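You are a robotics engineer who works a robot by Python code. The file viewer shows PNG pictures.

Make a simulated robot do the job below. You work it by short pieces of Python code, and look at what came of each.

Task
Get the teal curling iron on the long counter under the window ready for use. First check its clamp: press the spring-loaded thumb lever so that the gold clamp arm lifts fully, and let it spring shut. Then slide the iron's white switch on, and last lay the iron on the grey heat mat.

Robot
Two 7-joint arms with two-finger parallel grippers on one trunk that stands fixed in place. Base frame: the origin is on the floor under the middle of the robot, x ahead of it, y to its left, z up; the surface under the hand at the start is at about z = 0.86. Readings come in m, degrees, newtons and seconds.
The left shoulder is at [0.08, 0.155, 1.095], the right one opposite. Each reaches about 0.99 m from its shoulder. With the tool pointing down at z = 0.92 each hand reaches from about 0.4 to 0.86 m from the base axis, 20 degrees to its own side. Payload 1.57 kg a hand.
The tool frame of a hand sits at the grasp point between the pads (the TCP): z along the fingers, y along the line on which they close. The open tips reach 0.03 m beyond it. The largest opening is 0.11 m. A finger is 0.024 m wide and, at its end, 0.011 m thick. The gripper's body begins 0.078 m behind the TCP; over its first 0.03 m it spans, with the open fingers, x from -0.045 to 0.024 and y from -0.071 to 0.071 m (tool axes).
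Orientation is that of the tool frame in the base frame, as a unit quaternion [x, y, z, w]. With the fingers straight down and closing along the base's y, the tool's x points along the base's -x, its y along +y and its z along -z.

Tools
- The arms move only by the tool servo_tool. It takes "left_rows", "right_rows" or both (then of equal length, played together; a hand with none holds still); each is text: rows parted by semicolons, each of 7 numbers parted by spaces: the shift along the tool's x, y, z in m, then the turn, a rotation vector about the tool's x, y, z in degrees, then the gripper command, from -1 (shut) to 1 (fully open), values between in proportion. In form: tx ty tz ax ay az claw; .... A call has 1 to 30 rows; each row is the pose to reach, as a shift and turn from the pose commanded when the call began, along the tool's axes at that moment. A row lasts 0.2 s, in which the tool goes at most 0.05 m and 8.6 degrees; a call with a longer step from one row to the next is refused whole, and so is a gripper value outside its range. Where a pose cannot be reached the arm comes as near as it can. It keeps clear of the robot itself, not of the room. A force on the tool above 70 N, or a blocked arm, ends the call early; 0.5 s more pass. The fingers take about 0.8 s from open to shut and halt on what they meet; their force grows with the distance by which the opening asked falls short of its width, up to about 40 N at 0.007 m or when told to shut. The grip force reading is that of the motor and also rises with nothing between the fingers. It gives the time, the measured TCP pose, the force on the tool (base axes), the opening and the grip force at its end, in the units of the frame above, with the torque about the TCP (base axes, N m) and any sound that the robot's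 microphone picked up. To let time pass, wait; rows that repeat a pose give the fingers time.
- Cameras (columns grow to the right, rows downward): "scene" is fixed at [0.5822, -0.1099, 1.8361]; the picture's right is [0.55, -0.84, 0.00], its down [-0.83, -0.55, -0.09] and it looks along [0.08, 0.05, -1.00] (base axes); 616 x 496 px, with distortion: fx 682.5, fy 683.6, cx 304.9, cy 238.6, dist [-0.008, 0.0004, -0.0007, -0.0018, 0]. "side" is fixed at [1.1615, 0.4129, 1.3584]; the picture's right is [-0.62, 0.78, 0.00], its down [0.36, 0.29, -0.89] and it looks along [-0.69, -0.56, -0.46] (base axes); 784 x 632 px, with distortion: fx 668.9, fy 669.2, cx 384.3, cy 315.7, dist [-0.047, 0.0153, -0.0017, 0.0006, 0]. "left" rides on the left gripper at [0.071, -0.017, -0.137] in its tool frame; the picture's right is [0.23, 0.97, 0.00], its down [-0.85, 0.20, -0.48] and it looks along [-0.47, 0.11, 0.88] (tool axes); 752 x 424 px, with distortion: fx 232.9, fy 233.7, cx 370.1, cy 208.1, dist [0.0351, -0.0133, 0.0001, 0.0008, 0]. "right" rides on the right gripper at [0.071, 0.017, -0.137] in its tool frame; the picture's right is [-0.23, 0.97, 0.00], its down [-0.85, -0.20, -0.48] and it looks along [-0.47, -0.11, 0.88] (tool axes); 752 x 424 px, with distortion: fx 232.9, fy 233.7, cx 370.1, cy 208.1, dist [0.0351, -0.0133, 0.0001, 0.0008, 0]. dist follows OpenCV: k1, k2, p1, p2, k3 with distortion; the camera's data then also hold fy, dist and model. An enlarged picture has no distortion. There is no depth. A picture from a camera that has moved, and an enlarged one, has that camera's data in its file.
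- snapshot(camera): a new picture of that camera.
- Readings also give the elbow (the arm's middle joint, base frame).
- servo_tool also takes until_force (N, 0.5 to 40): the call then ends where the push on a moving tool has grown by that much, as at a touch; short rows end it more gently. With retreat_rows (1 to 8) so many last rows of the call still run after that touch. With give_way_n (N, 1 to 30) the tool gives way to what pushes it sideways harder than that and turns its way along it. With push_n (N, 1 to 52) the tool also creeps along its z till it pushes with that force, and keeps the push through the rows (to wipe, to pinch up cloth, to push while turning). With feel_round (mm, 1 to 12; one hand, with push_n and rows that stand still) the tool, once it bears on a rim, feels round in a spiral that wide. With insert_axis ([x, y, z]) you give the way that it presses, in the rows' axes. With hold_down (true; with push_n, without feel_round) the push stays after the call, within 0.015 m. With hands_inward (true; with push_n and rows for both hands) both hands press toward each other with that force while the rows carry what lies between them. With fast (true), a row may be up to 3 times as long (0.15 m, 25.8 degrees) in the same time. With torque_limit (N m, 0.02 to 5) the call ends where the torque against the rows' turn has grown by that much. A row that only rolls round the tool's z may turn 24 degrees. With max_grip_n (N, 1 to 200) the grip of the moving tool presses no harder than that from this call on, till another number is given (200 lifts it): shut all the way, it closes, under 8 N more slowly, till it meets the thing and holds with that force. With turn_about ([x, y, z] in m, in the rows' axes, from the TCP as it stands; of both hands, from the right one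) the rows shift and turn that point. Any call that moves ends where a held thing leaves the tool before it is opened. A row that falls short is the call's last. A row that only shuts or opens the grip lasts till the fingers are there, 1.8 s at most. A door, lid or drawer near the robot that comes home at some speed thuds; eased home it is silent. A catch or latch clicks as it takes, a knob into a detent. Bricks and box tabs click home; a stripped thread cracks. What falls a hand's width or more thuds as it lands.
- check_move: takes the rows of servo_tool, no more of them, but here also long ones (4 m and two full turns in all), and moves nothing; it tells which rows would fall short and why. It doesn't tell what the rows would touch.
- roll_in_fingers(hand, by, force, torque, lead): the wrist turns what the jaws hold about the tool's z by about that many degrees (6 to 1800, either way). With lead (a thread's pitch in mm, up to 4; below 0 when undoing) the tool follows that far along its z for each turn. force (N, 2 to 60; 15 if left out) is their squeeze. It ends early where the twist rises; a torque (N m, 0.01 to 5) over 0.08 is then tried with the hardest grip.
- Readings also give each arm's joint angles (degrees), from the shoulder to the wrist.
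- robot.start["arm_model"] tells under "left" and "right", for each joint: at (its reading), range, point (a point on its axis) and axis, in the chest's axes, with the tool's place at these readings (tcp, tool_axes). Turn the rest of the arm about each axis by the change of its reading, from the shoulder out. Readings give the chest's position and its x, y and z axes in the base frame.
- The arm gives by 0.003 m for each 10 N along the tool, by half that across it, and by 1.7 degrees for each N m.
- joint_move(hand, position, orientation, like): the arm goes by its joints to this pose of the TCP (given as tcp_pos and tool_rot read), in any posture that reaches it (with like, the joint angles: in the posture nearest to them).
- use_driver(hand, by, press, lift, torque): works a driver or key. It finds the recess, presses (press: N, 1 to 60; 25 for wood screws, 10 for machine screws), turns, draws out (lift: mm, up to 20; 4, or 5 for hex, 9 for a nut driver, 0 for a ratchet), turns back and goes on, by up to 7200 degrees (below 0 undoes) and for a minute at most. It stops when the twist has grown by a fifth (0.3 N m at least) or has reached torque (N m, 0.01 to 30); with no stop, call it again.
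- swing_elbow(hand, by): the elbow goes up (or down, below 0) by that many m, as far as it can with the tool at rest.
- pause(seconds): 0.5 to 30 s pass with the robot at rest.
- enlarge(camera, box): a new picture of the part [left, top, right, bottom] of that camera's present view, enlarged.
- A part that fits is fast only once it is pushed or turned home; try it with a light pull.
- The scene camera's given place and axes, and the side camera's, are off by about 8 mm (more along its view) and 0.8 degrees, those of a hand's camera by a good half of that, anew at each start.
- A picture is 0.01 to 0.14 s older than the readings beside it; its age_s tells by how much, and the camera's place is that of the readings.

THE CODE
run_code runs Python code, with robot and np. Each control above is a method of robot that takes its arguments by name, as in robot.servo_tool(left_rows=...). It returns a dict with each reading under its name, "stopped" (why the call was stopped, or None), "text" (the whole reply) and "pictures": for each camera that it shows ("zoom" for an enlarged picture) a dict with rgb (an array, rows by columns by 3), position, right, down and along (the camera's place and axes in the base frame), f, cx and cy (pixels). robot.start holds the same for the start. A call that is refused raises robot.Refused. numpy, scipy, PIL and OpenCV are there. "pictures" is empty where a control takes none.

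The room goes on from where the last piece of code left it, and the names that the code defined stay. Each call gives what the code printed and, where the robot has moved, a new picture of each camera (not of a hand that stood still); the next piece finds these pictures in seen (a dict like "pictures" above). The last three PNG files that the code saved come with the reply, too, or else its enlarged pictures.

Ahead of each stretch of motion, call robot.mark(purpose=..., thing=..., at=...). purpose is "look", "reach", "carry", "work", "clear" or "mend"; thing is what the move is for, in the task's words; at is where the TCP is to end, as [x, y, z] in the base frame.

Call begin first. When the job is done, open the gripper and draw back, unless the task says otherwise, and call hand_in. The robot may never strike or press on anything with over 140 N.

Request:
begin()

```text
The code runs in /workdir/runs/start0.
clock: 0.0
left_tcp_pos: [0.5687, 0.2166, 1.1616]
left_tool_rot: [0.0, 1.0, 0.0, 0.0]
left_ft_force: [-0.9, -0.1, 0.1]
left_moment: [-0.02, 0.01, 0.0]
left_finger_gap: 0.11
left_gripper_force: 0.1
left_joint angles: [-1.4, 15.1, -3.4, 89.8, -8.6, 74.9, 0.3]
left_elbow: [0.2182, 0.2123, 1.4576]
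right_tcp_pos: [0.5161, -0.3252, 1.1724]
right_tool_rot: [0.0, 1.0, 0.0, 0.0]
right_ft_force: [0.4, 0.0, -0.5]
right_moment: [0.03, -0.01, 0.03]
right_finger_gap: 0.1099
right_gripper_force: 0.0
right_joint angles: [15.0, 9.1, -0.1, 93.3, -9.1, 75.3, -13.0]
right_elbow: [0.1754, -0.242, 1.4666]
chest position: [0.0836, -0.0007, 1.0945]
chest axes: [[1.0, -0.0002, -0.0029], [0.0002, 1.0, 0.0002], [0.0029, -0.0002, 1.0]]
at 0 s; pictures: scene, right, left, side
```

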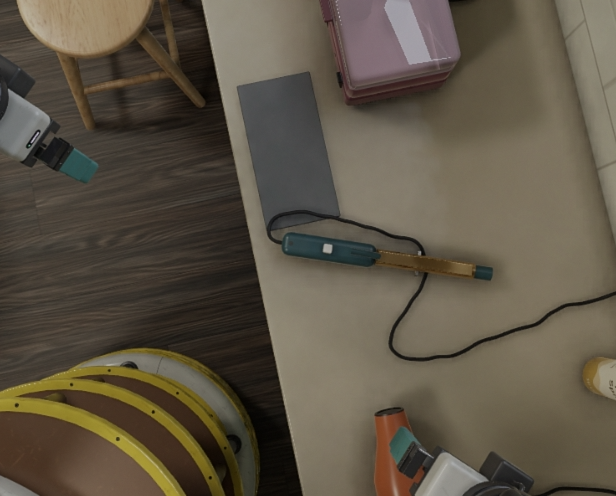

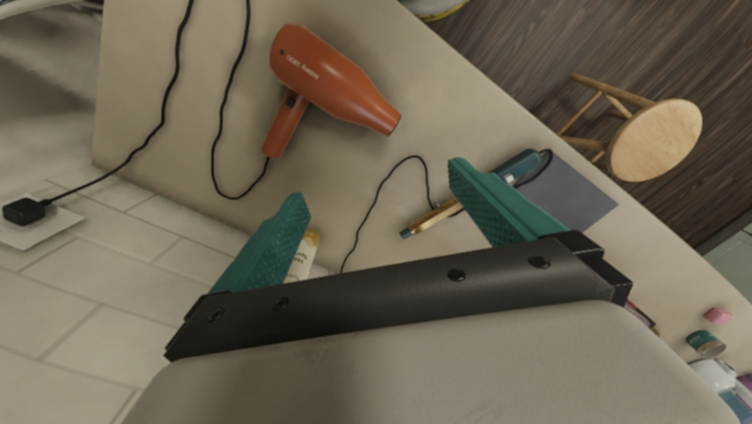

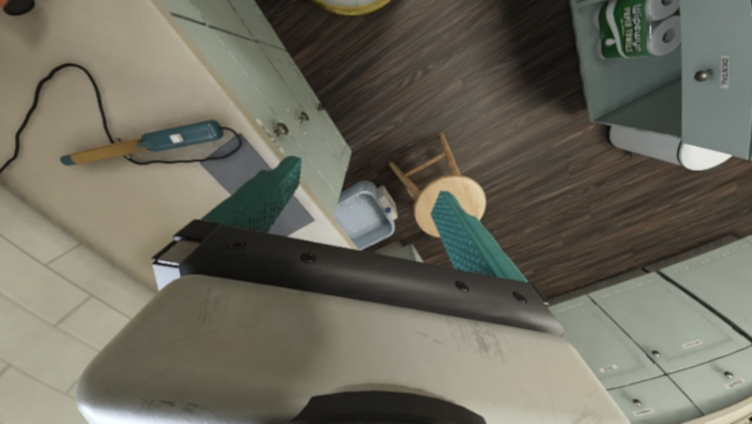

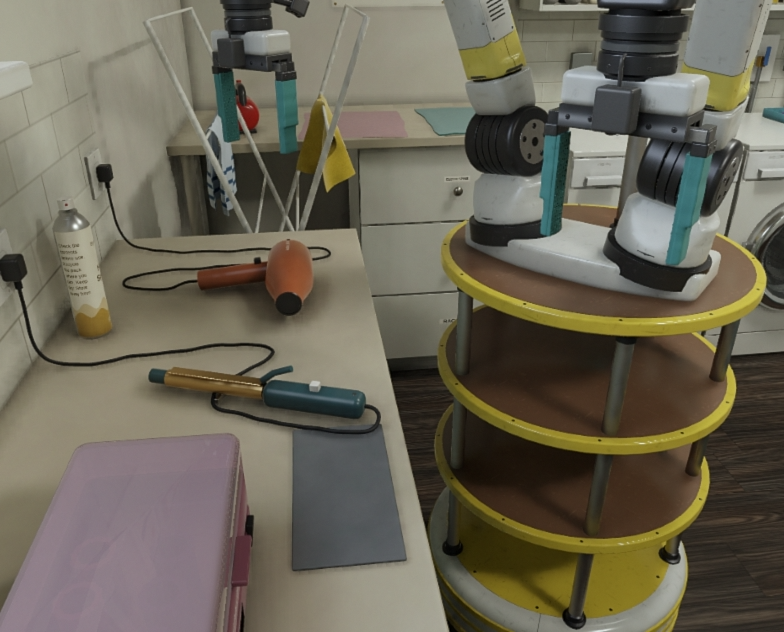

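```python
from PIL import Image
import json
print(robot.start.keys())
print({k:(v if k!='rgb' else v.shape) for k,v in robot.start['pictures']['scene'].items()})
print(robot.start['arm_model'])
Z={}
def zoom(cam,box,name):
    r=robot.enlarge(camera=cam,box=box)
    p=r['pictures']['zoom']; Z[name]=p
    Image.fromarray(p['rgb']).save(name+'.png')
    print(name,{k:(v if k!='rgb' else v.shape) for k,v in p.items()})
    return p
zoom('scene',[255,170,505,320],'s1')
zoom('side',[135,330,395,450],'d1')
zoom('left',[40,100,260,200],'l1')
```

```text
dict_keys(['stopped', 'text', 'clock', 'left_tcp_pos', 'left_tool_rot', 'left_ft_force', 'left_moment', 'left_finger_gap', 'left_gripper_force', 'left_joint angles', 'left_elbow', 'right_tcp_pos', 'right_tool_rot', 'right_ft_force', 'right_moment', 'right_finger_gap', 'right_gripper_force', 'right_joint angles', 'right_elbow', 'chest position', 'chest axes', 'pictures', 'arm_model'])
{'position': array([ 0.5822, -0.1099,  1.8361]), 'right': array([ 0.5481, -0.8364,  0.    ]), 'down': array([-0.8328, -0.5458, -0.0922]), 'along': array([ 0.0771,  0.0506, -0.9957]), 'f': 682.5, 'cx': 304.9, 'cy': 238.6, 'fy': 683.6, 'dist': array([-0.008 ,  0.0004, -0.0007, -0.0018,  0.    ]), 'model': 'radial', 'age_s': 0.067, 'rgb': (496, 616, 3)}
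{'left': {'at': [-1.4, 15.07, -3.38, 89.79, -8.58, 74.91, 0.34], 'range': [[-129.0, 129.0], [-84.0, 118.0], [-147.0, 147.0], [2.0, 147.0], [-164.0, 164.0], [-115.0, 115.0], [-172.0, 172.0]], 'point': [[-0.0027, 0.1313, -0.1478], [-0.0032, 0.1552, 0.0003], [0.0271, 0.1726, 0.1127], [0.1349, 0.2129, 0.3649], [0.2523, 0.218, 0.3732], [0.4809, 0.2166, 0.3128], [0.4813, 0.2166, 0.2428]], 'axis': [[-0.0029, 0.1595, 0.9872], [0.0248, 0.9869, -0.1594], [-0.2572, -0.1478, -0.955], [-0.0321, 0.989, -0.1444], [-0.9667, 0.0059, 0.2557], [0.0061, 1.0, -0.0002], [-0.0048, 0.0002, 1.0]], 'slides': [False, False, False, False, False, False, False], 'tcp': [0.4821, 0.2165, 0.0698], 'tool_axes': [[-1.0, 0.0001, -0.0048], [0.0001, 1.0, -0.0002], [0.0048, -0.0002, -1.0]]}, 'right': {'at': [15.03, 9.12, -0.08, 93.28, -9.11, 75.27, -12.97], 'range': [[-129.0, 129.0], [-84.0, 118.0], [-147.0, 147.0], [2.0, 147.0], [-164.0, 164.0], [-115.0, 115.0], [-172.0, 172.0]], 'point': [[-0.0027, -0.1309, -0.1477], [-0.0032, -0.1548, 0.0004], [0.0145, -0.178, 0.1144], [0.0925, -0.2411, 0.3728], [0.2054, -0.2734, 0.3819], [0.4286, -0.3248, 0.3228], [0.4289, -0.3248, 0.2528]], 'axis': [[0.0029, 0.1591, -0.9873], [0.2589, 0.9535, 0.1544], [0.1502, -0.1977, 0.9687], [0.2602, 0.9532, 0.1541], [0.9436, -0.2173, -0.2497], [0.2246, 0.9745, 0.0008], [0.0048, -0.0003, -1.0]], 'slides': [False, False, False, False, False, False, False], 'tcp': [0.4297, -0.3248, 0.0798], 'tool_axes': [[-1.0, 0.0002, -0.0048], [0.0002, 1.0, -0.0003], [0.0048, -0.0003, -1.0]]}}
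s1 {'position': array([ 0.5822, -0.1099,  1.8361]), 'right': array([ 0.5481, -0.8364,  0.    ]), 'down': array([-0.8328, -0.5458, -0.0922]), 'along': array([ 0.0771,  0.0506, -0.9957]), 'f': 1678.0, 'cx': 122.6, 'cy': 234.2, 'age_s': 0.067, 'rgb': (500, 616, 3)}
d1 {'position': array([1.1615, 0.4129, 1.3584]), 'right': array([-0.6245,  0.781 ,  0.    ]), 'down': array([ 0.3569,  0.2854, -0.8895]), 'along': array([-0.6947, -0.5555, -0.4569]), 'f': 1998.2, 'cx': 751.9, 'cy': 94.0, 'age_s': 0.106, 'rgb': (636, 784, 3)}
l1 {'position': array([0.4962, 0.1992, 1.2983]), 'right': array([-0.2286,  0.9735,  0.0015]), 'down': array([0.8554, 0.2001, 0.4777]), 'along': array([ 0.4648,  0.1104, -0.8785]), 'f': 803.5, 'cx': 1127.4, 'cy': 407.7, 'age_s': 0.038, 'rgb': (421, 752, 3)}
at 0 s; pictures: s1.png, d1.png, l1.png
```

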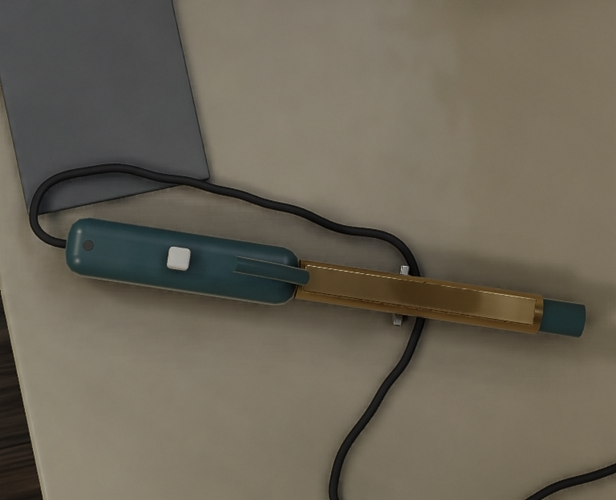

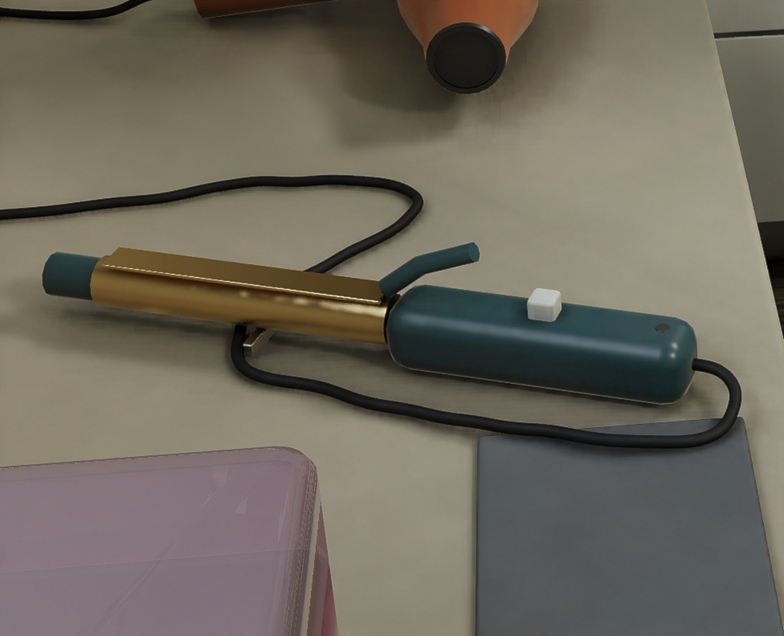

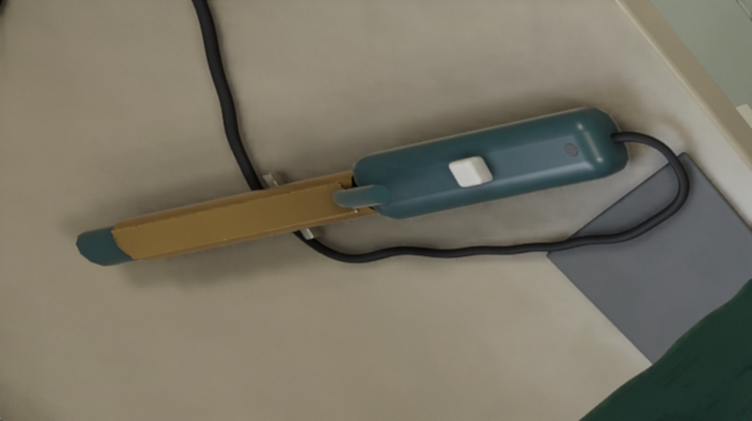

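```python
zoom('scene',[275,205,385,290],'s2')
zoom('side',[245,350,375,430],'d2')
zoom('side',[140,350,280,430],'d3')
```

```text
s2 {'position': array([ 0.5822, -0.1099,  1.8361]), 'right': array([ 0.5481, -0.8364,  0.    ]), 'down': array([-0.8328, -0.5458, -0.0922]), 'along': array([ 0.0771,  0.0506, -0.9957]), 'f': 3818.5, 'cx': 167.4, 'cy': 200.3, 'age_s': 0.067, 'rgb': (500, 616, 3)}
d2 {'position': array([1.1615, 0.4129, 1.3584]), 'right': array([-0.6245,  0.781 ,  0.    ]), 'down': array([ 0.3569,  0.2854, -0.8895]), 'along': array([-0.6947, -0.5555, -0.4569]), 'f': 4014.4, 'cx': 839.7, 'cy': -129.6, 'age_s': 0.106, 'rgb': (636, 784, 3)}
d3 {'position': array([1.1615, 0.4129, 1.3584]), 'right': array([-0.6245,  0.781 ,  0.    ]), 'down': array([ 0.3569,  0.2854, -0.8895]), 'along': array([-0.6947, -0.5555, -0.4569]), 'f': 3694.0, 'cx': 1361.1, 'cy': -95.7, 'age_s': 0.106, 'rgb': (636, 784, 3)}
at 0 s; pictures: s2.png, d2.png, d3.png
```

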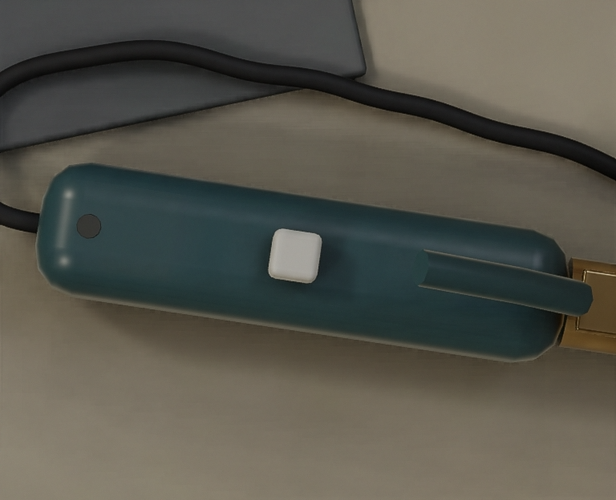

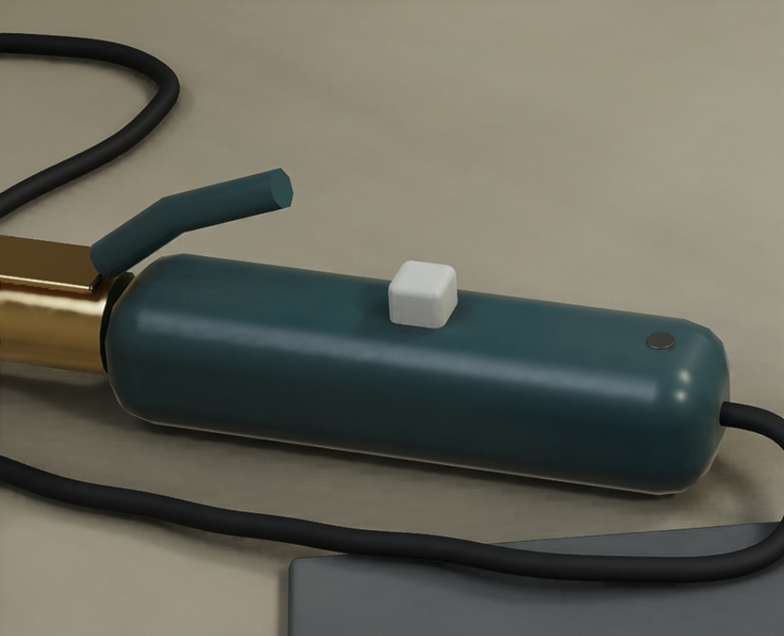

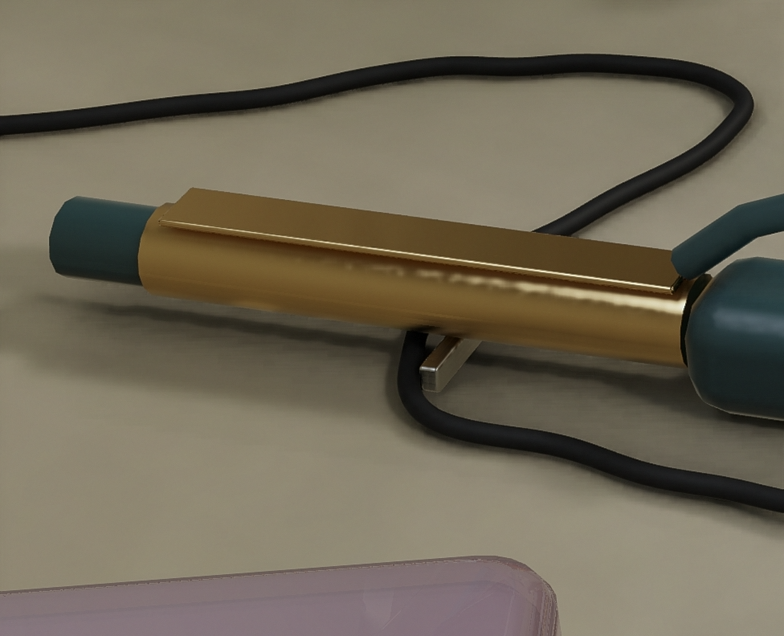

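```python
zoom('scene',[385,225,500,305],'s3')
zoom('right',[390,130,630,250],'r1')
zoom('left',[130,105,250,175],'l2')
```

```text
s3 {'position': array([ 0.5822, -0.1099,  1.8361]), 'right': array([ 0.5481, -0.8364,  0.    ]), 'down': array([-0.8328, -0.5458, -0.0922]), 'along': array([ 0.0771,  0.0506, -0.9957]), 'f': 3641.5, 'cx': -427.8, 'cy': 109.0, 'age_s': 0.067, 'rgb': (500, 616, 3)}
r1 {'position': array([ 0.4458, -0.3087,  1.3092]), 'right': array([ 2.271e-01,  9.739e-01, -9.000e-04]), 'down': array([ 0.8561, -0.1992,  0.4768]), 'along': array([ 0.4642, -0.109 , -0.879 ]), 'f': 749.8, 'cx': -63.8, 'cy': 268.0, 'age_s': 0.049, 'rgb': (421, 752, 3)}
l2 {'position': array([0.4962, 0.1992, 1.2983]), 'right': array([-0.2286,  0.9735,  0.0015]), 'down': array([0.8554, 0.2001, 0.4777]), 'along': array([ 0.4648,  0.1104, -0.8785]), 'f': 1416.1, 'cx': 1452.5, 'cy': 617.0, 'age_s': 0.038, 'rgb': (421, 752, 3)}
at 0 s; pictures: s3.png, r1.png, l2.png
```

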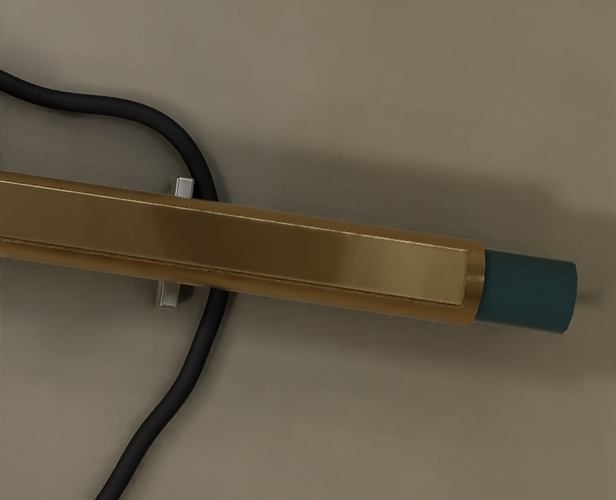

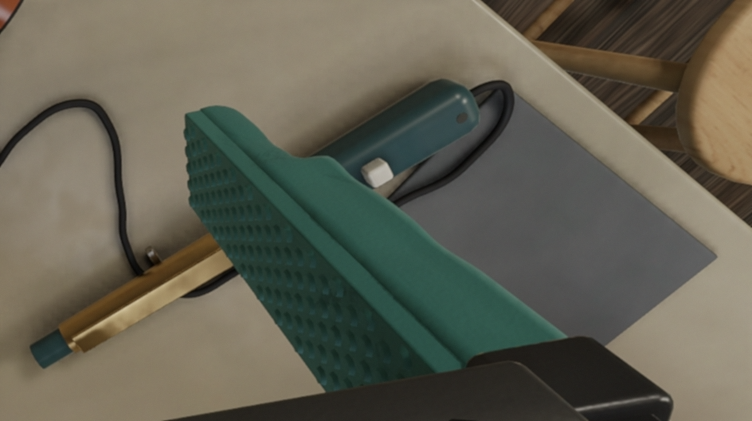

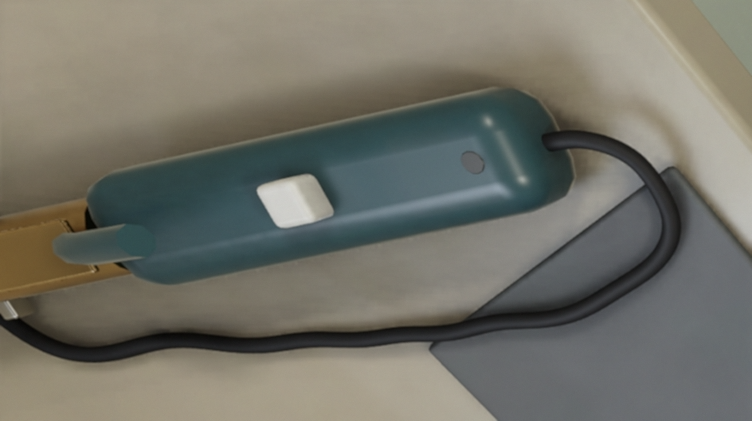

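```python
import cv2
np.set_printoptions(precision=4,suppress=True)
def ray(p,uv):
    u,v=uv
    if 'dist' in p:
        K=np.array([[p['f'],0,p['cx']],[0,p['fy'],p['cy']],[0,0,1]])
        x,y=cv2.undistortPoints(np.array([[[u,v]]],float),K,np.array(p['dist']))[0,0]
    else:
        x=(u-p['cx'])/p['f']; y=(v-p['cy'])/p['f']
    d=p['along']+x*p['right']+y*p['down']
    return np.array(p['position']),d/np.linalg.norm(d)
def tri(obs):
    A=np.zeros((3,3));b=np.zeros(3);rs=[]
    for p,uv in obs:
        if isinstance(p,str): p=Z[p]
        o,d=ray(p,uv);M=np.eye(3)-np.outer(d,d);A+=M;b+=M@o;rs.append((o,M))
    X=np.linalg.solve(A,b)
    return X,np.array([np.linalg.norm(M@(X-o)) for o,M in rs])
def onz(p,uv,z):
    if isinstance(p,str): p=Z[p]
    o,d=ray(p,uv);return o+d*(z-o[2])/d[2]
def proj(p,X):
    if isinstance(p,str): p=Z[p]
    X=np.array(X)-p['position'];c=np.array([X@p['right'],X@p['down'],X@p['along']])
    if 'dist' in p:
        K=np.array([[p['f'],0,p['cx']],[0,p['fy'],p['cy']],[0,0,1]])
        return cv2.projectPoints(c[None],np.zeros(3),np.zeros(3),K,np.array(p['dist']))[0][0,0]
    return np.array([p['cx']+p['f']*c[0]/c[2],p['cy']+p['f']*c[1]/c[2]])
for k,v in robot.start['pictures'].items(): Z[k+'0']=v
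print('led',tri([('s2',(89,226)),('d2',(660,340)),('l2',(472,162)),('r1',(462,118))]))
print('sw',tri([('s2',(295,255)),('d2',(424,277)),('l2',(290,204)),('r1',(378,178))]))
print('lever',tri([('s2',(423,269)),('d2',(282,189)),('l2',(135,243))]))
print('matA',tri([('s2',(366,76)),('d2',(290,560)),('l2',(430,347))]))
print('matB',tri([('s1',(29,214)),('d1',(743,419)),('l2',(674,167))]))
print('matC',tri([('scene0',(237,86)),('side0',(406,560)),('r1',(717,257))]))
print('matD',tri([('scene0',(309,71)),('side0',(293,571))]))
zoom('scene',[220,55,360,240],'s4')
zoom('side',[270,410,430,590],'d4')
zoom('left',[50,120,170,185],'l3')
```

```text
led (array([ 0.6381, -0.0491,  0.8913]), array([0.0012, 0.0034, 0.0045, 0.003 ]))
sw (array([ 0.6601, -0.0963,  0.8979]), array([0.0008, 0.0026, 0.0052, 0.0031]))
lever (array([ 0.6721, -0.1259,  0.9132]), array([0.0025, 0.0021, 0.0028]))
matA (array([ 0.7114, -0.0876,  0.8579]), array([0.0027, 0.0026, 0.0031]))
matB (array([ 0.6354, -0.0097,  0.8592]), array([0.0029, 0.0024, 0.0034]))
matC (array([0.7912, 0.1453, 0.8636]), array([0.0012, 0.0019, 0.0016]))
matD (array([0.8679, 0.0693, 0.861 ]), array([0.0007, 0.0007]))
s4 {'position': array([ 0.5822, -0.1099,  1.8361]), 'right': array([ 0.5481, -0.8364,  0.    ]), 'down': array([-0.8328, -0.5458, -0.0922]), 'along': array([ 0.0771,  0.0506, -0.9957]), 'f': 1848.9, 'cx': 348.0, 'cy': 496.6, 'age_s': 0.067, 'rgb': (500, 616, 3)}
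d4 {'position': array([1.1615, 0.4129, 1.3584]), 'right': array([-0.6245,  0.781 ,  0.    ]), 'down': array([ 0.3569,  0.2854, -0.8895]), 'along': array([-0.6947, -0.5555, -0.4569]), 'f': 2326.9, 'cx': 512.8, 'cy': -328.6, 'age_s': 0.106, 'rgb': (636, 784, 3)}
l3 {'position': array([0.4962, 0.1992, 1.2983]), 'right': array([-0.2286,  0.9735,  0.0015]), 'down': array([0.8554, 0.2001, 0.4777]), 'along': array([ 0.4648,  0.1104, -0.8785]), 'f': 1470.5, 'cx': 1992.8, 'cy': 554.7, 'age_s': 0.038, 'rgb': (421, 752, 3)}
at 0 s; pictures: s4.png, d4.png, l3.png
```

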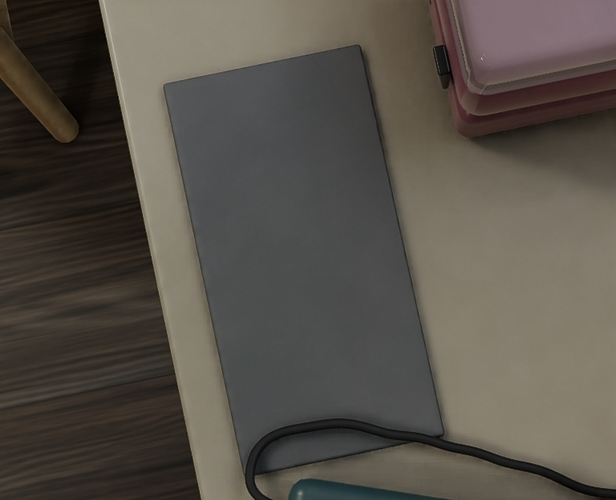

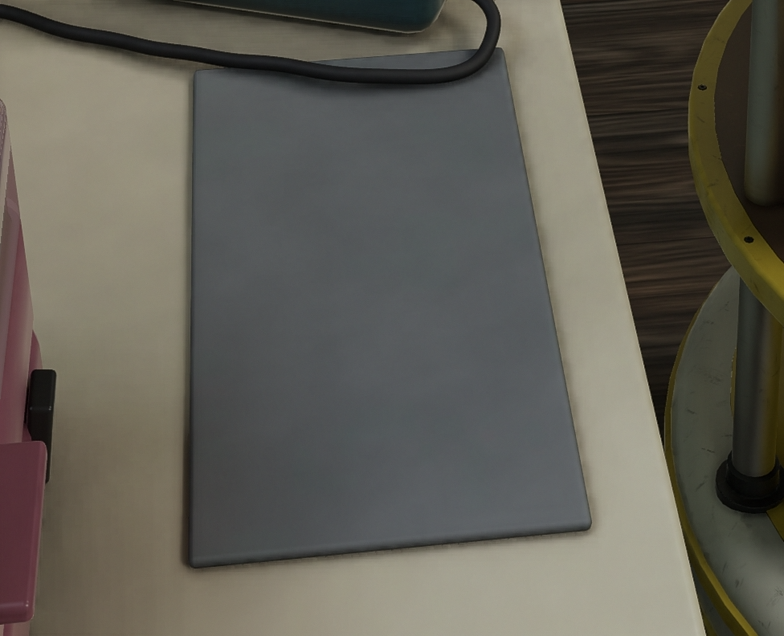

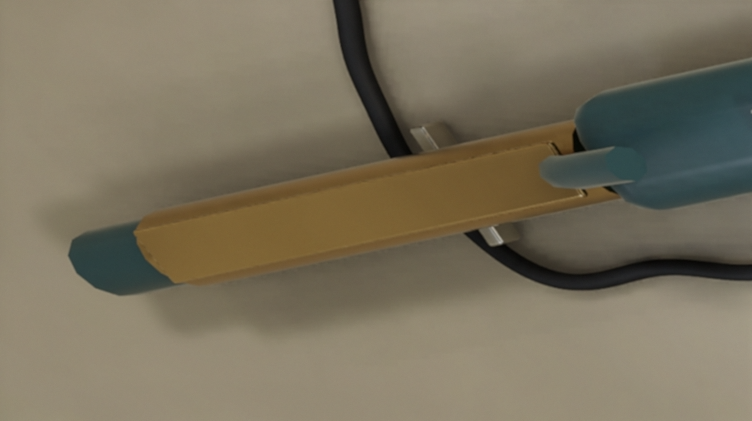

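```python
zoom('side',[525,160,725,290],'d5')
zoom('scene',[20,110,120,200],'s5')
zoom('side',[195,60,325,170],'d6')
```

```text
d5 {'position': array([1.1615, 0.4129, 1.3584]), 'right': array([-0.6245,  0.781 ,  0.    ]), 'down': array([ 0.3569,  0.2854, -0.8895]), 'along': array([-0.6947, -0.5555, -0.4569]), 'f': 2573.5, 'cx': -542.4, 'cy': 669.7, 'age_s': 0.106, 'rgb': (636, 784, 3)}
s5 {'position': array([ 0.5822, -0.1099,  1.8361]), 'right': array([ 0.5481, -0.8364,  0.    ]), 'down': array([-0.8328, -0.5458, -0.0922]), 'along': array([ 0.0771,  0.0506, -0.9957]), 'f': 3801.0, 'cx': 1614.8, 'cy': 714.6, 'age_s': 0.067, 'rgb': (500, 616, 3)}
d6 {'position': array([1.1615, 0.4129, 1.3584]), 'right': array([-0.6245,  0.781 ,  0.    ]), 'down': array([ 0.3569,  0.2854, -0.8895]), 'along': array([-0.6947, -0.5555, -0.4569]), 'f': 3807.1, 'cx': 1104.9, 'cy': 1466.2, 'age_s': 0.106, 'rgb': (636, 784, 3)}
at 0 s; pictures: d5.png, s5.png, d6.png
```

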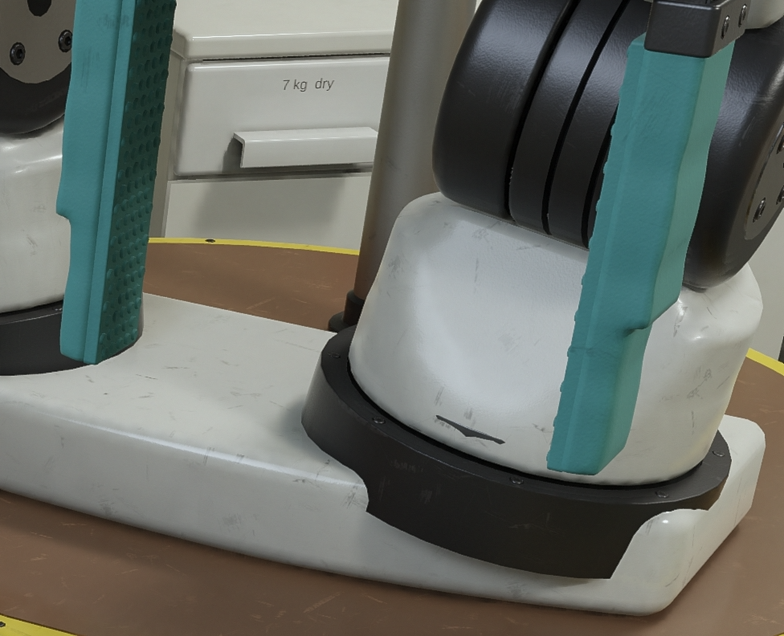

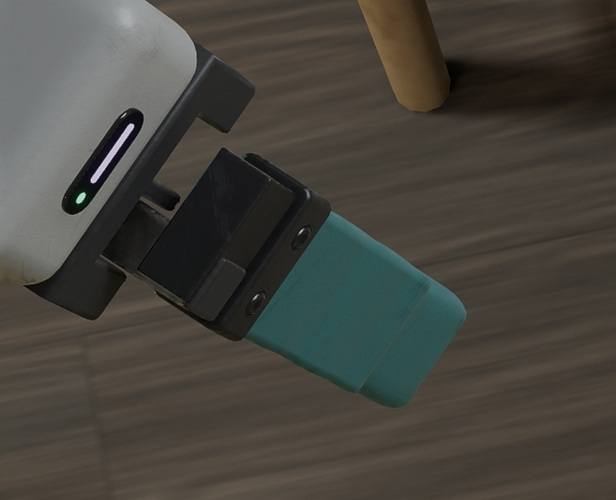

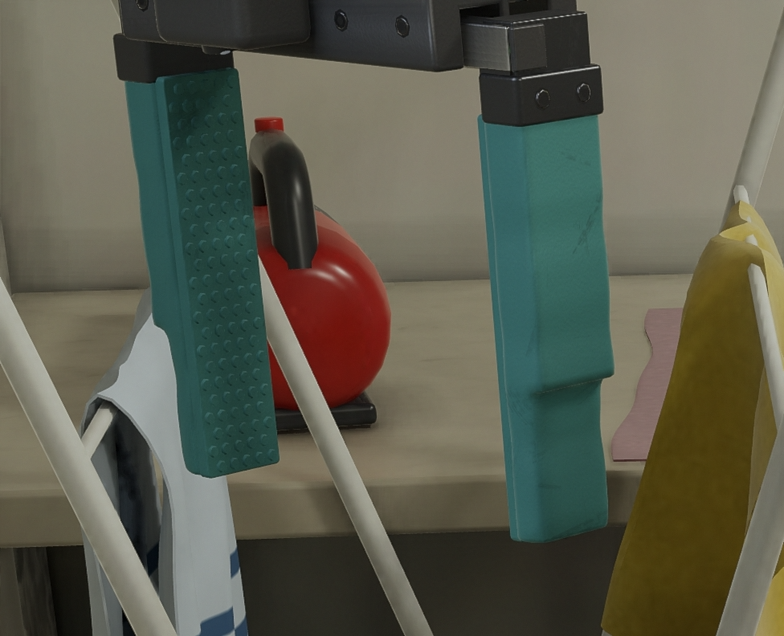

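```python
zoom('right',[250,130,510,270],'r2')
zoom('left',[240,130,500,270],'l4')
zoom('scene',[365,405,465,490],'s6')
```

```text
r2 {'position': array([ 0.4458, -0.3087,  1.3092]), 'right': array([ 0.2271,  0.9739, -0.0009]), 'down': array([ 0.8561, -0.1992,  0.4768]), 'along': array([ 0.4642, -0.109 , -0.879 ]), 'f': 680.5, 'cx': 348.2, 'cy': 233.5, 'age_s': 0.049, 'rgb': (421, 752, 3)}
l4 {'position': array([0.4962, 0.1992, 1.2983]), 'right': array([-0.2286,  0.9735,  0.0015]), 'down': array([0.8554, 0.2001, 0.4777]), 'along': array([ 0.4648,  0.1104, -0.8785]), 'f': 680.2, 'cx': 376.7, 'cy': 233.5, 'age_s': 0.038, 'rgb': (421, 752, 3)}
s6 {'position': array([ 0.5822, -0.1099,  1.8361]), 'right': array([ 0.5481, -0.8364,  0.    ]), 'down': array([-0.8328, -0.5458, -0.0922]), 'along': array([ 0.0771,  0.0506, -0.9957]), 'f': 3998.1, 'cx': -339.5, 'cy': -974.6, 'age_s': 0.067, 'rgb': (500, 616, 3)}
at 0 s; pictures: r2.png, l4.png, s6.png
```

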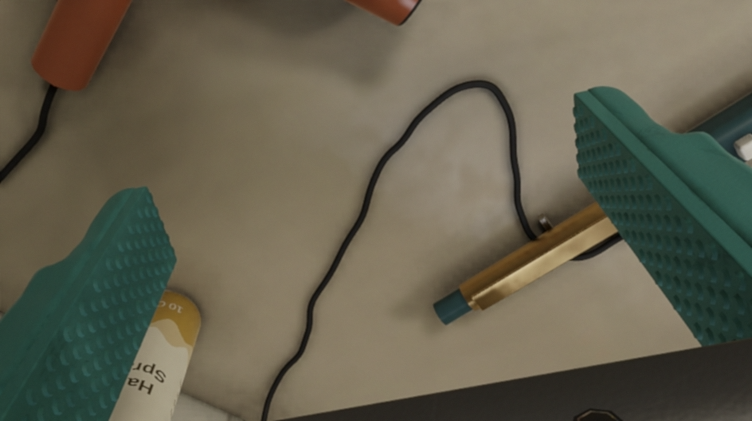

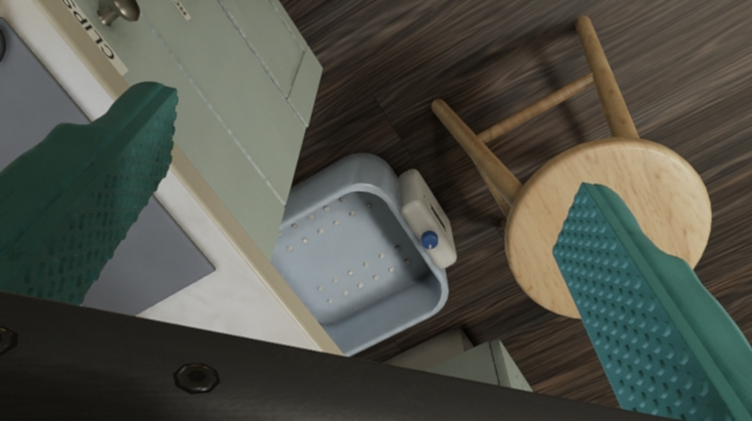

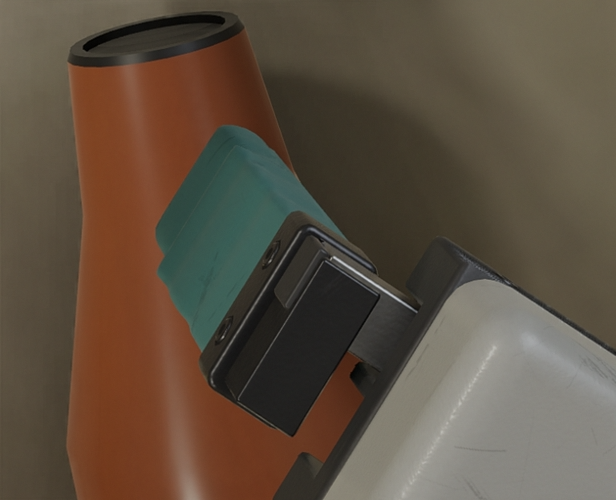

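```python
from scipy.spatial.transform import Rotation as Rot, Slerp
from scipy.optimize import least_squares
S=robot.start
def pose(r,h): return np.array(r[h+'_tcp_pos']),Rot.from_quat(r[h+'_tool_rot']).as_matrix()
print(S['left_tool_rot'],S['right_tool_rot'])
# camera-frame corrections, one per physical camera
CAM={}
def camof(n):
    if n in CAM: return CAM[n]
    for c in ['scene','side','left','right']:
        if n.startswith(c): return c
    return {'s':'scene','d':'side','l':'left','r':'right'}[n[0]]
cams=['scene','side','left','right']
def corr(n,C):
    p=dict(Z[n]);c=C[camof(n)]
    R=np.array([p['right'],p['down'],p['along']]).T
    p['position']=p['position']+R@c[:3]
    R=R@Rot.from_rotvec(c[3:]).as_matrix()
    p['right'],p['down'],p['along']=R.T
    return p
def tp(r,h,x):
    p,R=pose(r,h);return p+R@np.array(x)
known=[('r2',(575,95),tp(S,'right',(.0115,.055,.03))),('r2',(580,175),tp(S,'right',(-.0115,.055,.03))),('r2',(147,187),tp(S,'right',(.0115,-.055,.03))),('r2',(176,260),tp(S,'right',(-.0115,-.055,.03))),
('l4',(177,89),tp(S,'left',(.0115,-.055,.03))),('l4',(171,166),tp(S,'left',(-.0115,-.055,.03))),('l4',(583,183),tp(S,'left',(.0115,.055,.03))),('l4',(553,252),tp(S,'left',(-.0115,.055,.03))),
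('d6',(205,477),tp(S,'right',(-.0115,-.055,.03))),('d6',(279,462),tp(S,'right',(.0115,-.055,.03))),('d6',(512,540),tp(S,'right',(-.0115,.055,.03))),
('d5',(97,364),tp(S,'left',(-.0115,-.055,.03))),('d5',(139,342),tp(S,'left',(.0115,-.055,.03))),('d5',(548,468),tp(S,'left',(-.0115,.055,.03))),
('s5',(467,312),tp(S,'left',(-.0115,-.065,.03))),('s5',(397,408),tp(S,'left',(.0115,-.065,.03))),
('s6',(225,124),tp(S,'right',(-.0115,.065,.03))),('s6',(155,235),tp(S,'right',(.0115,.065,.03)))]
for n,uv,X in known: print(n,uv,proj(n,X).round(0))
pts={'led':[('s2',(89,226)),('d2',(660,340)),('l2',(472,162)),('r1',(462,118))],
'sw':[('s2',(295,255)),('d2',(424,277)),('l2',(287,204)),('r1',(379,177))],
'lever':[('s2',(423,269)),('d2',(282,189)),('l2',(135,243))],
'matA':[('s2',(366,76)),('d2',(290,560)),('l2',(430,347))],
'matB':[('s1',(29,214)),('d1',(743,419)),('l2',(674,167))],
'matC':[('s4',(164,85)),('d4',(591,524)),('r1',(717,257)),('l4',(215,269))],
'matD':[('s4',(359,44)),('d4',(191,563))],
'standL':[('s3',(186,179)),('d3',(428,371)),('l3',(497,244))],
'standR':[('s3',(169,307)),('l3',(417,129)),('r1',(149,250))],
'clampL':[('s3',(468,251)),('d3',(160,221)),('r1',(84,351))],
'clampR':[('s3',(462,305)),('d3',(192,188)),('r1',(74,338))],
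'clampBL':[('s2',(585,272)),('d2',(95,287)),('l3',(586,193))],
}
def BA(known,pts):
    names=list(pts)
    x0=np.concatenate([np.zeros(24)]+[tri(pts[k])[0] for k in names])
    def res(x):
        C={c:x[6*i:6*i+6] for i,c in enumerate(cams)};r=[]
        cache={}
        def e(n,uv,X,s):
            if n not in cache: cache[n]=corr(n,C)
            o,d=ray(cache[n],uv);v=X-o;return (v-d*(v@d))/s
        for c in cams:
            k=1 if c in('scene','side') else .55
            r+=list(C[c][:3]/(k*np.array([.005,.005,.008])))+list(C[c][3:]/(k*np.radians(.5)))
        for n,uv,X in known: r+=list(e(n,uv,X,.001))
        for i,k in enumerate(names):
            for n,uv in pts[k]: r+=list(e(n,uv,x[24+3*i:27+3*i],.0006))
        return np.array(r)
    o=least_squares(res,x0,loss='soft_l1',x_scale=.01)
    C={c:o.x[6*i:6*i+6] for i,c in enumerate(cams)}
    return C,{k:o.x[24+3*i:27+3*i] for i,k in enumerate(names)},o
C,P,o=BA(known,pts)
for c in cams: print(c,C[c][:3],np.degrees(C[c][3:]))
for k in P: print(k,P[k],tri([(corr(n,C),uv) for n,uv in pts[k]])[1])
for n,uv,X in known: print(n,uv,proj(corr(n,C),X).round(0))
```

```text
[0.0, 1.0, 0.0, 0.0] [0.0, 1.0, 0.0, 0.0]
r2 (575, 95) [553.  86.]
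r2 (580, 175) [560. 169.]
r2 (147, 187) [138. 178.]
r2 (176, 260) [168. 250.]
l4 (177, 89) [174.  94.]
l4 (171, 166) [166. 176.]
l4 (583, 183) [586. 185.]
l4 (553, 252) [556. 257.]
d6 (205, 477) [236. 454.]
d6 (279, 462) [305. 439.]
d6 (512, 540) [534. 517.]
d5 (97, 364) [121. 362.]
d5 (139, 342) [161. 337.]
d5 (548, 468) [567. 467.]
s5 (467, 312) [446. 310.]
s5 (397, 408) [375. 411.]
s6 (225, 124) [225. 153.]
s6 (155, 235) [152. 269.]
scene [-0.0014 -0.0032 -0.0088] [-0.4252  0.027   0.251 ]
side [ 0.0016  0.0013 -0.0013] [0.2843 0.2169 0.4263]
left [-0.0001  0.0015 -0.0039] [-0.084   0.0403 -0.1476]
right [-0.0038 -0.0026  0.0018] [-0.0396  0.1015 -0.1224]
led [ 0.6354 -0.0504  0.8922] [0.0001 0.0001 0.0001 0.0001]
sw [ 0.6569 -0.0976  0.8997] [0.0003 0.0006 0.0005 0.0012]
lever [ 0.6696 -0.1254  0.9176] [0.0004 0.0004 0.0004]
matA [ 0.7091 -0.0874  0.862 ] [0.0003 0.0004 0.0004]
matB [ 0.6333 -0.0093  0.8626] [0.0003 0.0001 0.0003]
matC [0.7875 0.144  0.8623] [0.0006 0.0005 0.0002 0.0012]
matD [0.8645 0.0678 0.8623] [0.0001 0.0001]
standL [ 0.7276 -0.2112  0.8656] [0.0002 0.0002 0.0003]
standR [ 0.6958 -0.2259  0.8655] [0.0003 0.0003 0.0004]
clampL [ 0.7481 -0.2806  0.8905] [0.     0.0003 0.0003]
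clampR [ 0.7351 -0.286   0.8917] [0.0004 0.0001 0.0004]
clampBL [ 0.693  -0.1605  0.8908] [0.0005 0.0003 0.0003]
r2 (575, 95) [569.  95.]
r2 (580, 175) [576. 178.]
r2 (147, 187) [149. 186.]
r2 (176, 260) [179. 259.]
l4 (177, 89) [179.  90.]
l4 (171, 166) [171. 170.]
l4 (583, 183) [582. 180.]
l4 (553, 252) [552. 251.]
d6 (205, 477) [210. 476.]
d6 (279, 462) [278. 461.]
d6 (512, 540) [508. 537.]
d5 (97, 364) [100. 366.]
d5 (139, 342) [140. 341.]
d5 (548, 468) [545. 467.]
s5 (467, 312) [463. 308.]
s5 (397, 408) [394. 408.]
s6 (225, 124) [227. 123.]
s6 (155, 235) [156. 237.]
at 0 s; pictures: none, as the robot has not moved
```

```python
cz=lambda n:corr(n,C)
mid=np.array([P['led'],P['sw'],P['lever'],(P['standL']+P['standR'])/2,(P['clampL']+P['clampR'])/2])
m=mid[:,:2].mean(0);uu=np.linalg.svd(mid[:,:2]-m)[2][0]
if uu[1]>0: uu=-uu
U=np.array([*uu,0]);Wv=np.array([-uu[1],uu[0],0]);UP=np.array([0,0,1.])
rear=onz(cz('s2'),(37,230),0.876)
O=np.array([*m,0]);O=O+U*((rear-O)@U)
print('U',U,np.degrees(np.arctan2(U[1],U[0])),'O',O)
def loc(X): X=np.array(X)-O;return np.array([X@U,X@Wv,X[2]])
def wd(s,w,z): return O+s*U+w*Wv+z*UP
for k in P: print(k,loc(P[k]))
def onmid(n,uv,w=0):
    o,d=ray(cz(n),uv);t=(w-(o-O)@Wv)/(d@Wv);return loc(o+t*d)
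for nm,n,uv in [('lever end','d2',(282,189)),('knee','d2',(172,215)),('base','d2',(100,262)),('cord exit','d2',(724,412)),('barrel root','d2',(108,322)),('tip','d3',(57,237)),('barrel end','d3',(148,246))]: print(nm,onmid(n,uv))
for nm,n,uv,z in [('hf','s2',(568,300),.876),('hl','s2',(310,197),.876),('hr','s2',(290,327),.876),('swr','s2',(270,252),.897),('swf','s2',(320,259),.897),('swl','s2',(298,231),.897),('tip','s3',(574,297),.876)]: print(nm,loc(onz(cz(n),uv,z)))
cord=[(268,232),(278,217),(300,212),(340,219),(380,232),(412,240),(425,275),(410,305),(392,335),(400,355),(425,358),(470,347),(530,325),(560,307),(615,294)]
cw=np.array([onz(cz('scene0'),c,.863) for c in cord]);print(cw)
print([onz(cz('side0'),c,.863) for c in [(130,357),(60,365)]])
print('wall',[onz(cz('scene0'),c,.859) for c in [(556,2),(615,265)]])
print('edge',[onz(cz('scene0'),c,.859) for c in [(201,2),(301,494)]])
print('case',[onz(cz('scene0'),c,.865) for c in [(348,105),(440,88)]])
print('spray',onz(cz('side0'),(94,330),.859))
```

```text
U [ 0.4144 -0.9101  0.    ] -65.51611555944444 O [ 0.6298 -0.0381  0.    ]
led [0.0136 0.     0.8922]
sw [0.0655 0.     0.8997]
lever [0.096  0.0001 0.9176]
matA [0.0778 0.0517 0.862 ]
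matB [-0.0247  0.0151  0.8626]
matC [-0.1003  0.219   0.8623]
matD [0.001  0.2575 0.8623]
standL [0.1982 0.0173 0.8656]
standR [ 0.1983 -0.0178  0.8655]
clampL [0.2698 0.0072 0.8905]
clampR [ 0.2693 -0.0069  0.8917]
clampBL [0.1376 0.0068 0.8908]
lever end [0.0956 0.     0.9174]
knee [ 0.1211 -0.      0.9074]
base [ 0.1389 -0.      0.893 ]
cord exit [0.0002 0.     0.8763]
barrel root [0.1385 0.     0.8777]
tip [ 0.3045 -0.      0.8767]
barrel end [ 0.2796 -0.      0.8777]
hf [0.1362 0.0006 0.876 ]
hl [0.0675 0.0169 0.876 ]
hr [ 0.0673 -0.0167  0.876 ]
swr [ 0.0591 -0.0001  0.897 ]
swf [0.0717 0.     0.897 ]
swl [0.0653 0.0061 0.897 ]
tip [0.3026 0.0004 0.876 ]
[[ 0.6325 -0.012   0.863 ]
 [ 0.6586 -0.0122  0.863 ]
 [ 0.6821 -0.0349  0.863 ]
 [ 0.7051 -0.089   0.863 ]
 [ 0.7207 -0.1478  0.863 ]
 [ 0.7361 -0.1929  0.863 ]
 [ 0.7036 -0.2355  0.863 ]
 [ 0.6556 -0.2403  0.863 ]
 [ 0.6056 -0.2415  0.863 ]
 [ 0.5879 -0.2662  0.863 ]
 [ 0.6038 -0.2984  0.863 ]
 [ 0.6518 -0.3442  0.863 ]
 [ 0.7251 -0.4001  0.863 ]
 [ 0.7705 -0.423   0.863 ]
 [ 0.8296 -0.4802  0.863 ]]
[array([ 0.7325, -0.4033,  0.863 ]), array([ 0.8094, -0.464 ,  0.863 ])]
wall [array([ 1.1568, -0.1844,  0.859 ]), array([ 0.8666, -0.4602,  0.859 ])]
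edge [array([0.8665, 0.2611, 0.859 ]), array([ 0.3487, -0.2535,  0.859 ])]
case [array([ 0.8525, -0.0082,  0.865 ]), array([ 0.9478, -0.108 ,  0.865 ])]
spray [ 0.7163 -0.5316  0.859 ]
at 0 s; pictures: none, as the robot has not moved
```

```python
cmd={h:pose(S,h) for h in('left','right')}
claw={'left':1.,'right':1.}
def gap2c(g): return float(np.clip(g/0.055-1,-1,1))
def mkrows(h,path):
    p0,R0=cmd[h];out=[]
    for p,R,c in path:
        t=R0.T@(p-p0);a=np.degrees(Rot.from_matrix(R0.T@R).as_rotvec())
        out.append(' '.join('%.5f'%v for v in [*t,*a,c]))
    return '; '.join(out)
def frame(z,x):
    z=z/np.linalg.norm(z);x=x-z*(x@z);x/=np.linalg.norm(x);return np.array([x,np.cross(z,x),z]).T
def ease(t): return t*t*(3-2*t)
def slerp(R0,R1,t): return R0@Rot.from_rotvec(t*Rot.from_matrix(R0.T@R1).as_rotvec()).as_matrix()
def bez(ps,t):
    ps=[np.array(p,float) for p in ps]
    while len(ps)>1: ps=[a+(b-a)*t for a,b in zip(ps,ps[1:])]
    return ps[0]
def curve(h,ctrl,R1,c1,n,cfrac=.7,rfrac=1.):
    p0,R0=cmd[h];c0=claw[h]
    return [(bez([p0]+list(ctrl),ease(i/n)),slerp(R0,R1,ease(min(1,i/n/rfrac))),c0+(c1-c0)*min(1,i/n/cfrac)) for i in range(1,n+1)]
def steps(h,path):
    q=[cmd[h]]+[x[:2] for x in path]
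    return max(np.linalg.norm(a[0]-b[0]) for a,b in zip(q,q[1:])),max(np.degrees(Rot.from_matrix(a[1].T@b[1]).magnitude()) for a,b in zip(q,q[1:]))
last=S
def go(paths,**kw):
    global last
    r=robot.servo_tool(**{h+'_rows':mkrows(h,p) for h,p in paths.items()},**kw);last=r
    for h,p in paths.items():
        cmd[h]=pose(r,h) if r['stopped'] else p[-1][:2]
        claw[h]=p[-1][2]
    print(r['text'])
    for h in paths: print(h,'tip loc',loc(tp(r,h,(0,0,.03))),'cmd-meas',cmd[h][0]-pose(r,h)[0])
    return r
th=np.radians(12)
RR=frame(-np.sin(th)*U-np.cos(th)*UP,-U)
tl=np.radians(52)
RL=frame(np.sin(tl)*U-np.cos(tl)*UP,-Wv)
def tcp(tip,R): return tip-0.03*R[:,2]
M=(P['matA']+P['matB']+P['matC']+P['matD'])/4
MU=(P['matC']+P['matD']-P['matA']-P['matB']);MU[2]=0;MU/=np.linalg.norm(MU)
turn=np.arctan2(MU[1],MU[0])-np.arctan2(U[1],U[0]);print(M,MU,np.degrees(turn))
Rz=lambda a:Rot.from_rotvec([0,0,a]).as_matrix()
RF=Rz(turn)@RR
pre=tcp(wd(.102,0,.937),RR)
fin=tcp(M+MU*(.112-.155)+UP*.009,RF)
print(robot.check_move(right_rows=mkrows('right',[(pre,RR,-1),(tcp(wd(.112,0,.868),RR),RR,-1),(tcp(wd(.112,0,.93),RR),Rz(turn/2)@RR,-1),(fin,RF,-1)]))['text'])
print(robot.check_move(left_rows=mkrows('left',[(tcp(wd(.03,0,.92),RL),RL,-1),(tcp(wd(.07,0,.903),RL),RL,-1)]),right_rows=mkrows('right',[(pre,RR,-1),(tcp(wd(.112,0,.868),RR),RR,-.4)]))['text'])
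path=curve('right',[pre+np.array([-.02,-.02,.12]),pre],RR,-1,15,rfrac=.9);print(steps('right',path))
```

```text
[0.7486 0.0288 0.8623] [0.7085 0.7057 0.    ] 110.40193922092818
every row is in reach
every row is in reach
(np.float64(0.03467307583433949), np.float64(7.363621190337377))
at 0 s; pictures: scene, side
```

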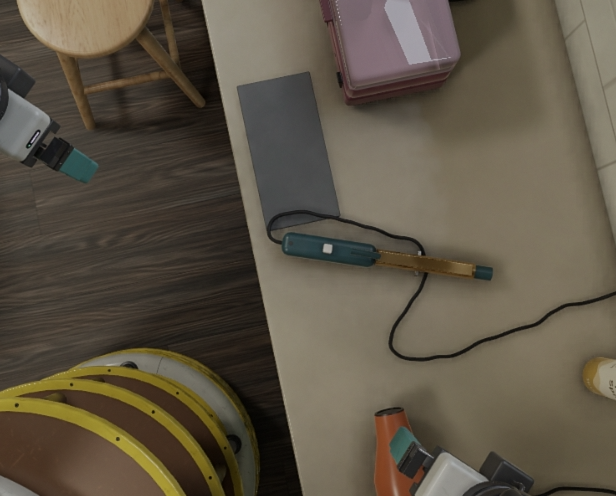

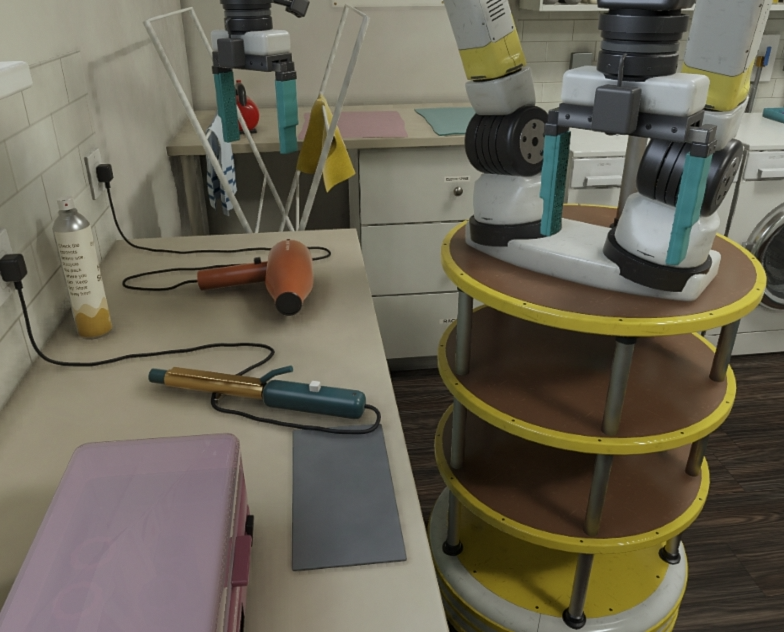

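```python
pre=tcp(wd(.101,0,.932),RR)
robot.mark(purpose='reach',thing='thumb lever of the curling iron',at=pre.tolist())
path=curve('right',[pre+np.array([-.02,-.02,.12]),pre],RR,-1,14,rfrac=.92);print(steps('right',path))
r=go({'right':path})
def zoom(cam,box,name):
    p=robot.enlarge(camera=cam,box=box)['pictures']['zoom']; Z[name]=p
    Image.fromarray(p['rgb']).save(name+'.png');return p
zoom('side',[225,310,375,430],'d7')
zoom('right',[290,90,450,250],'r3')
for n in('d7','r3'): print(n,[proj(cz(n),X).round(0) for X in (P['led'],P['sw'],P['lever'],tp(r,'right',(.012,0,.03)))])
```

```text
(np.float64(0.03748104006602797), np.float64(7.726634131697211))
clock: 3.9
left_tcp_pos: [0.5685, 0.217, 1.1619]
left_tool_rot: [0.0, 1.0, 0.0, 0.0]
left_ft_force: [0.9, 0.3, 0.2]
left_moment: [-0.03, -0.04, 0.0]
left_finger_gap: 0.11
left_gripper_force: 0.0
left_joint angles: [-1.4, 15.0, -3.4, 89.8, -8.6, 75.0, 0.4]
left_elbow: [0.2174, 0.2113, 1.4605]
right_tcp_pos: [0.6748, -0.1353, 0.9612]
right_tool_rot: [0.539, 0.836, 0.056, -0.087]
right_ft_force: [0.5, 0.0, 0.1]
right_moment: [-0.06, -0.01, 0.02]
right_finger_gap: 0.0
right_gripper_force: 31.1
right_joint angles: [-2.2, 42.9, -5.0, 79.2, 5.5, 62.8, 61.6]
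right_elbow: [0.3761, -0.192, 1.3538]
right joints allow a turn about the tool's z of: [140.0, -270.0]
chest position: [0.0846, 0.0007, 1.0945]
chest axes: [[1.0, 0.0, -0.0035], [0.0, 1.0, -0.0001], [0.0035, 0.0001, 1.0]]
right tip loc [0.101  0.0007 0.9318] cmd-meas [-0.0006 -0.0004  0.0001]
d7 [array([677., 441.]), array([471., 387.]), array([348., 309.]), array([368., 254.])]
r3 [array([332., -32.]), array([368., 137.]), array([387., 238.]), array([382., 225.])]
at 4 s; pictures: scene, right, side, d7.png, r3.png
```

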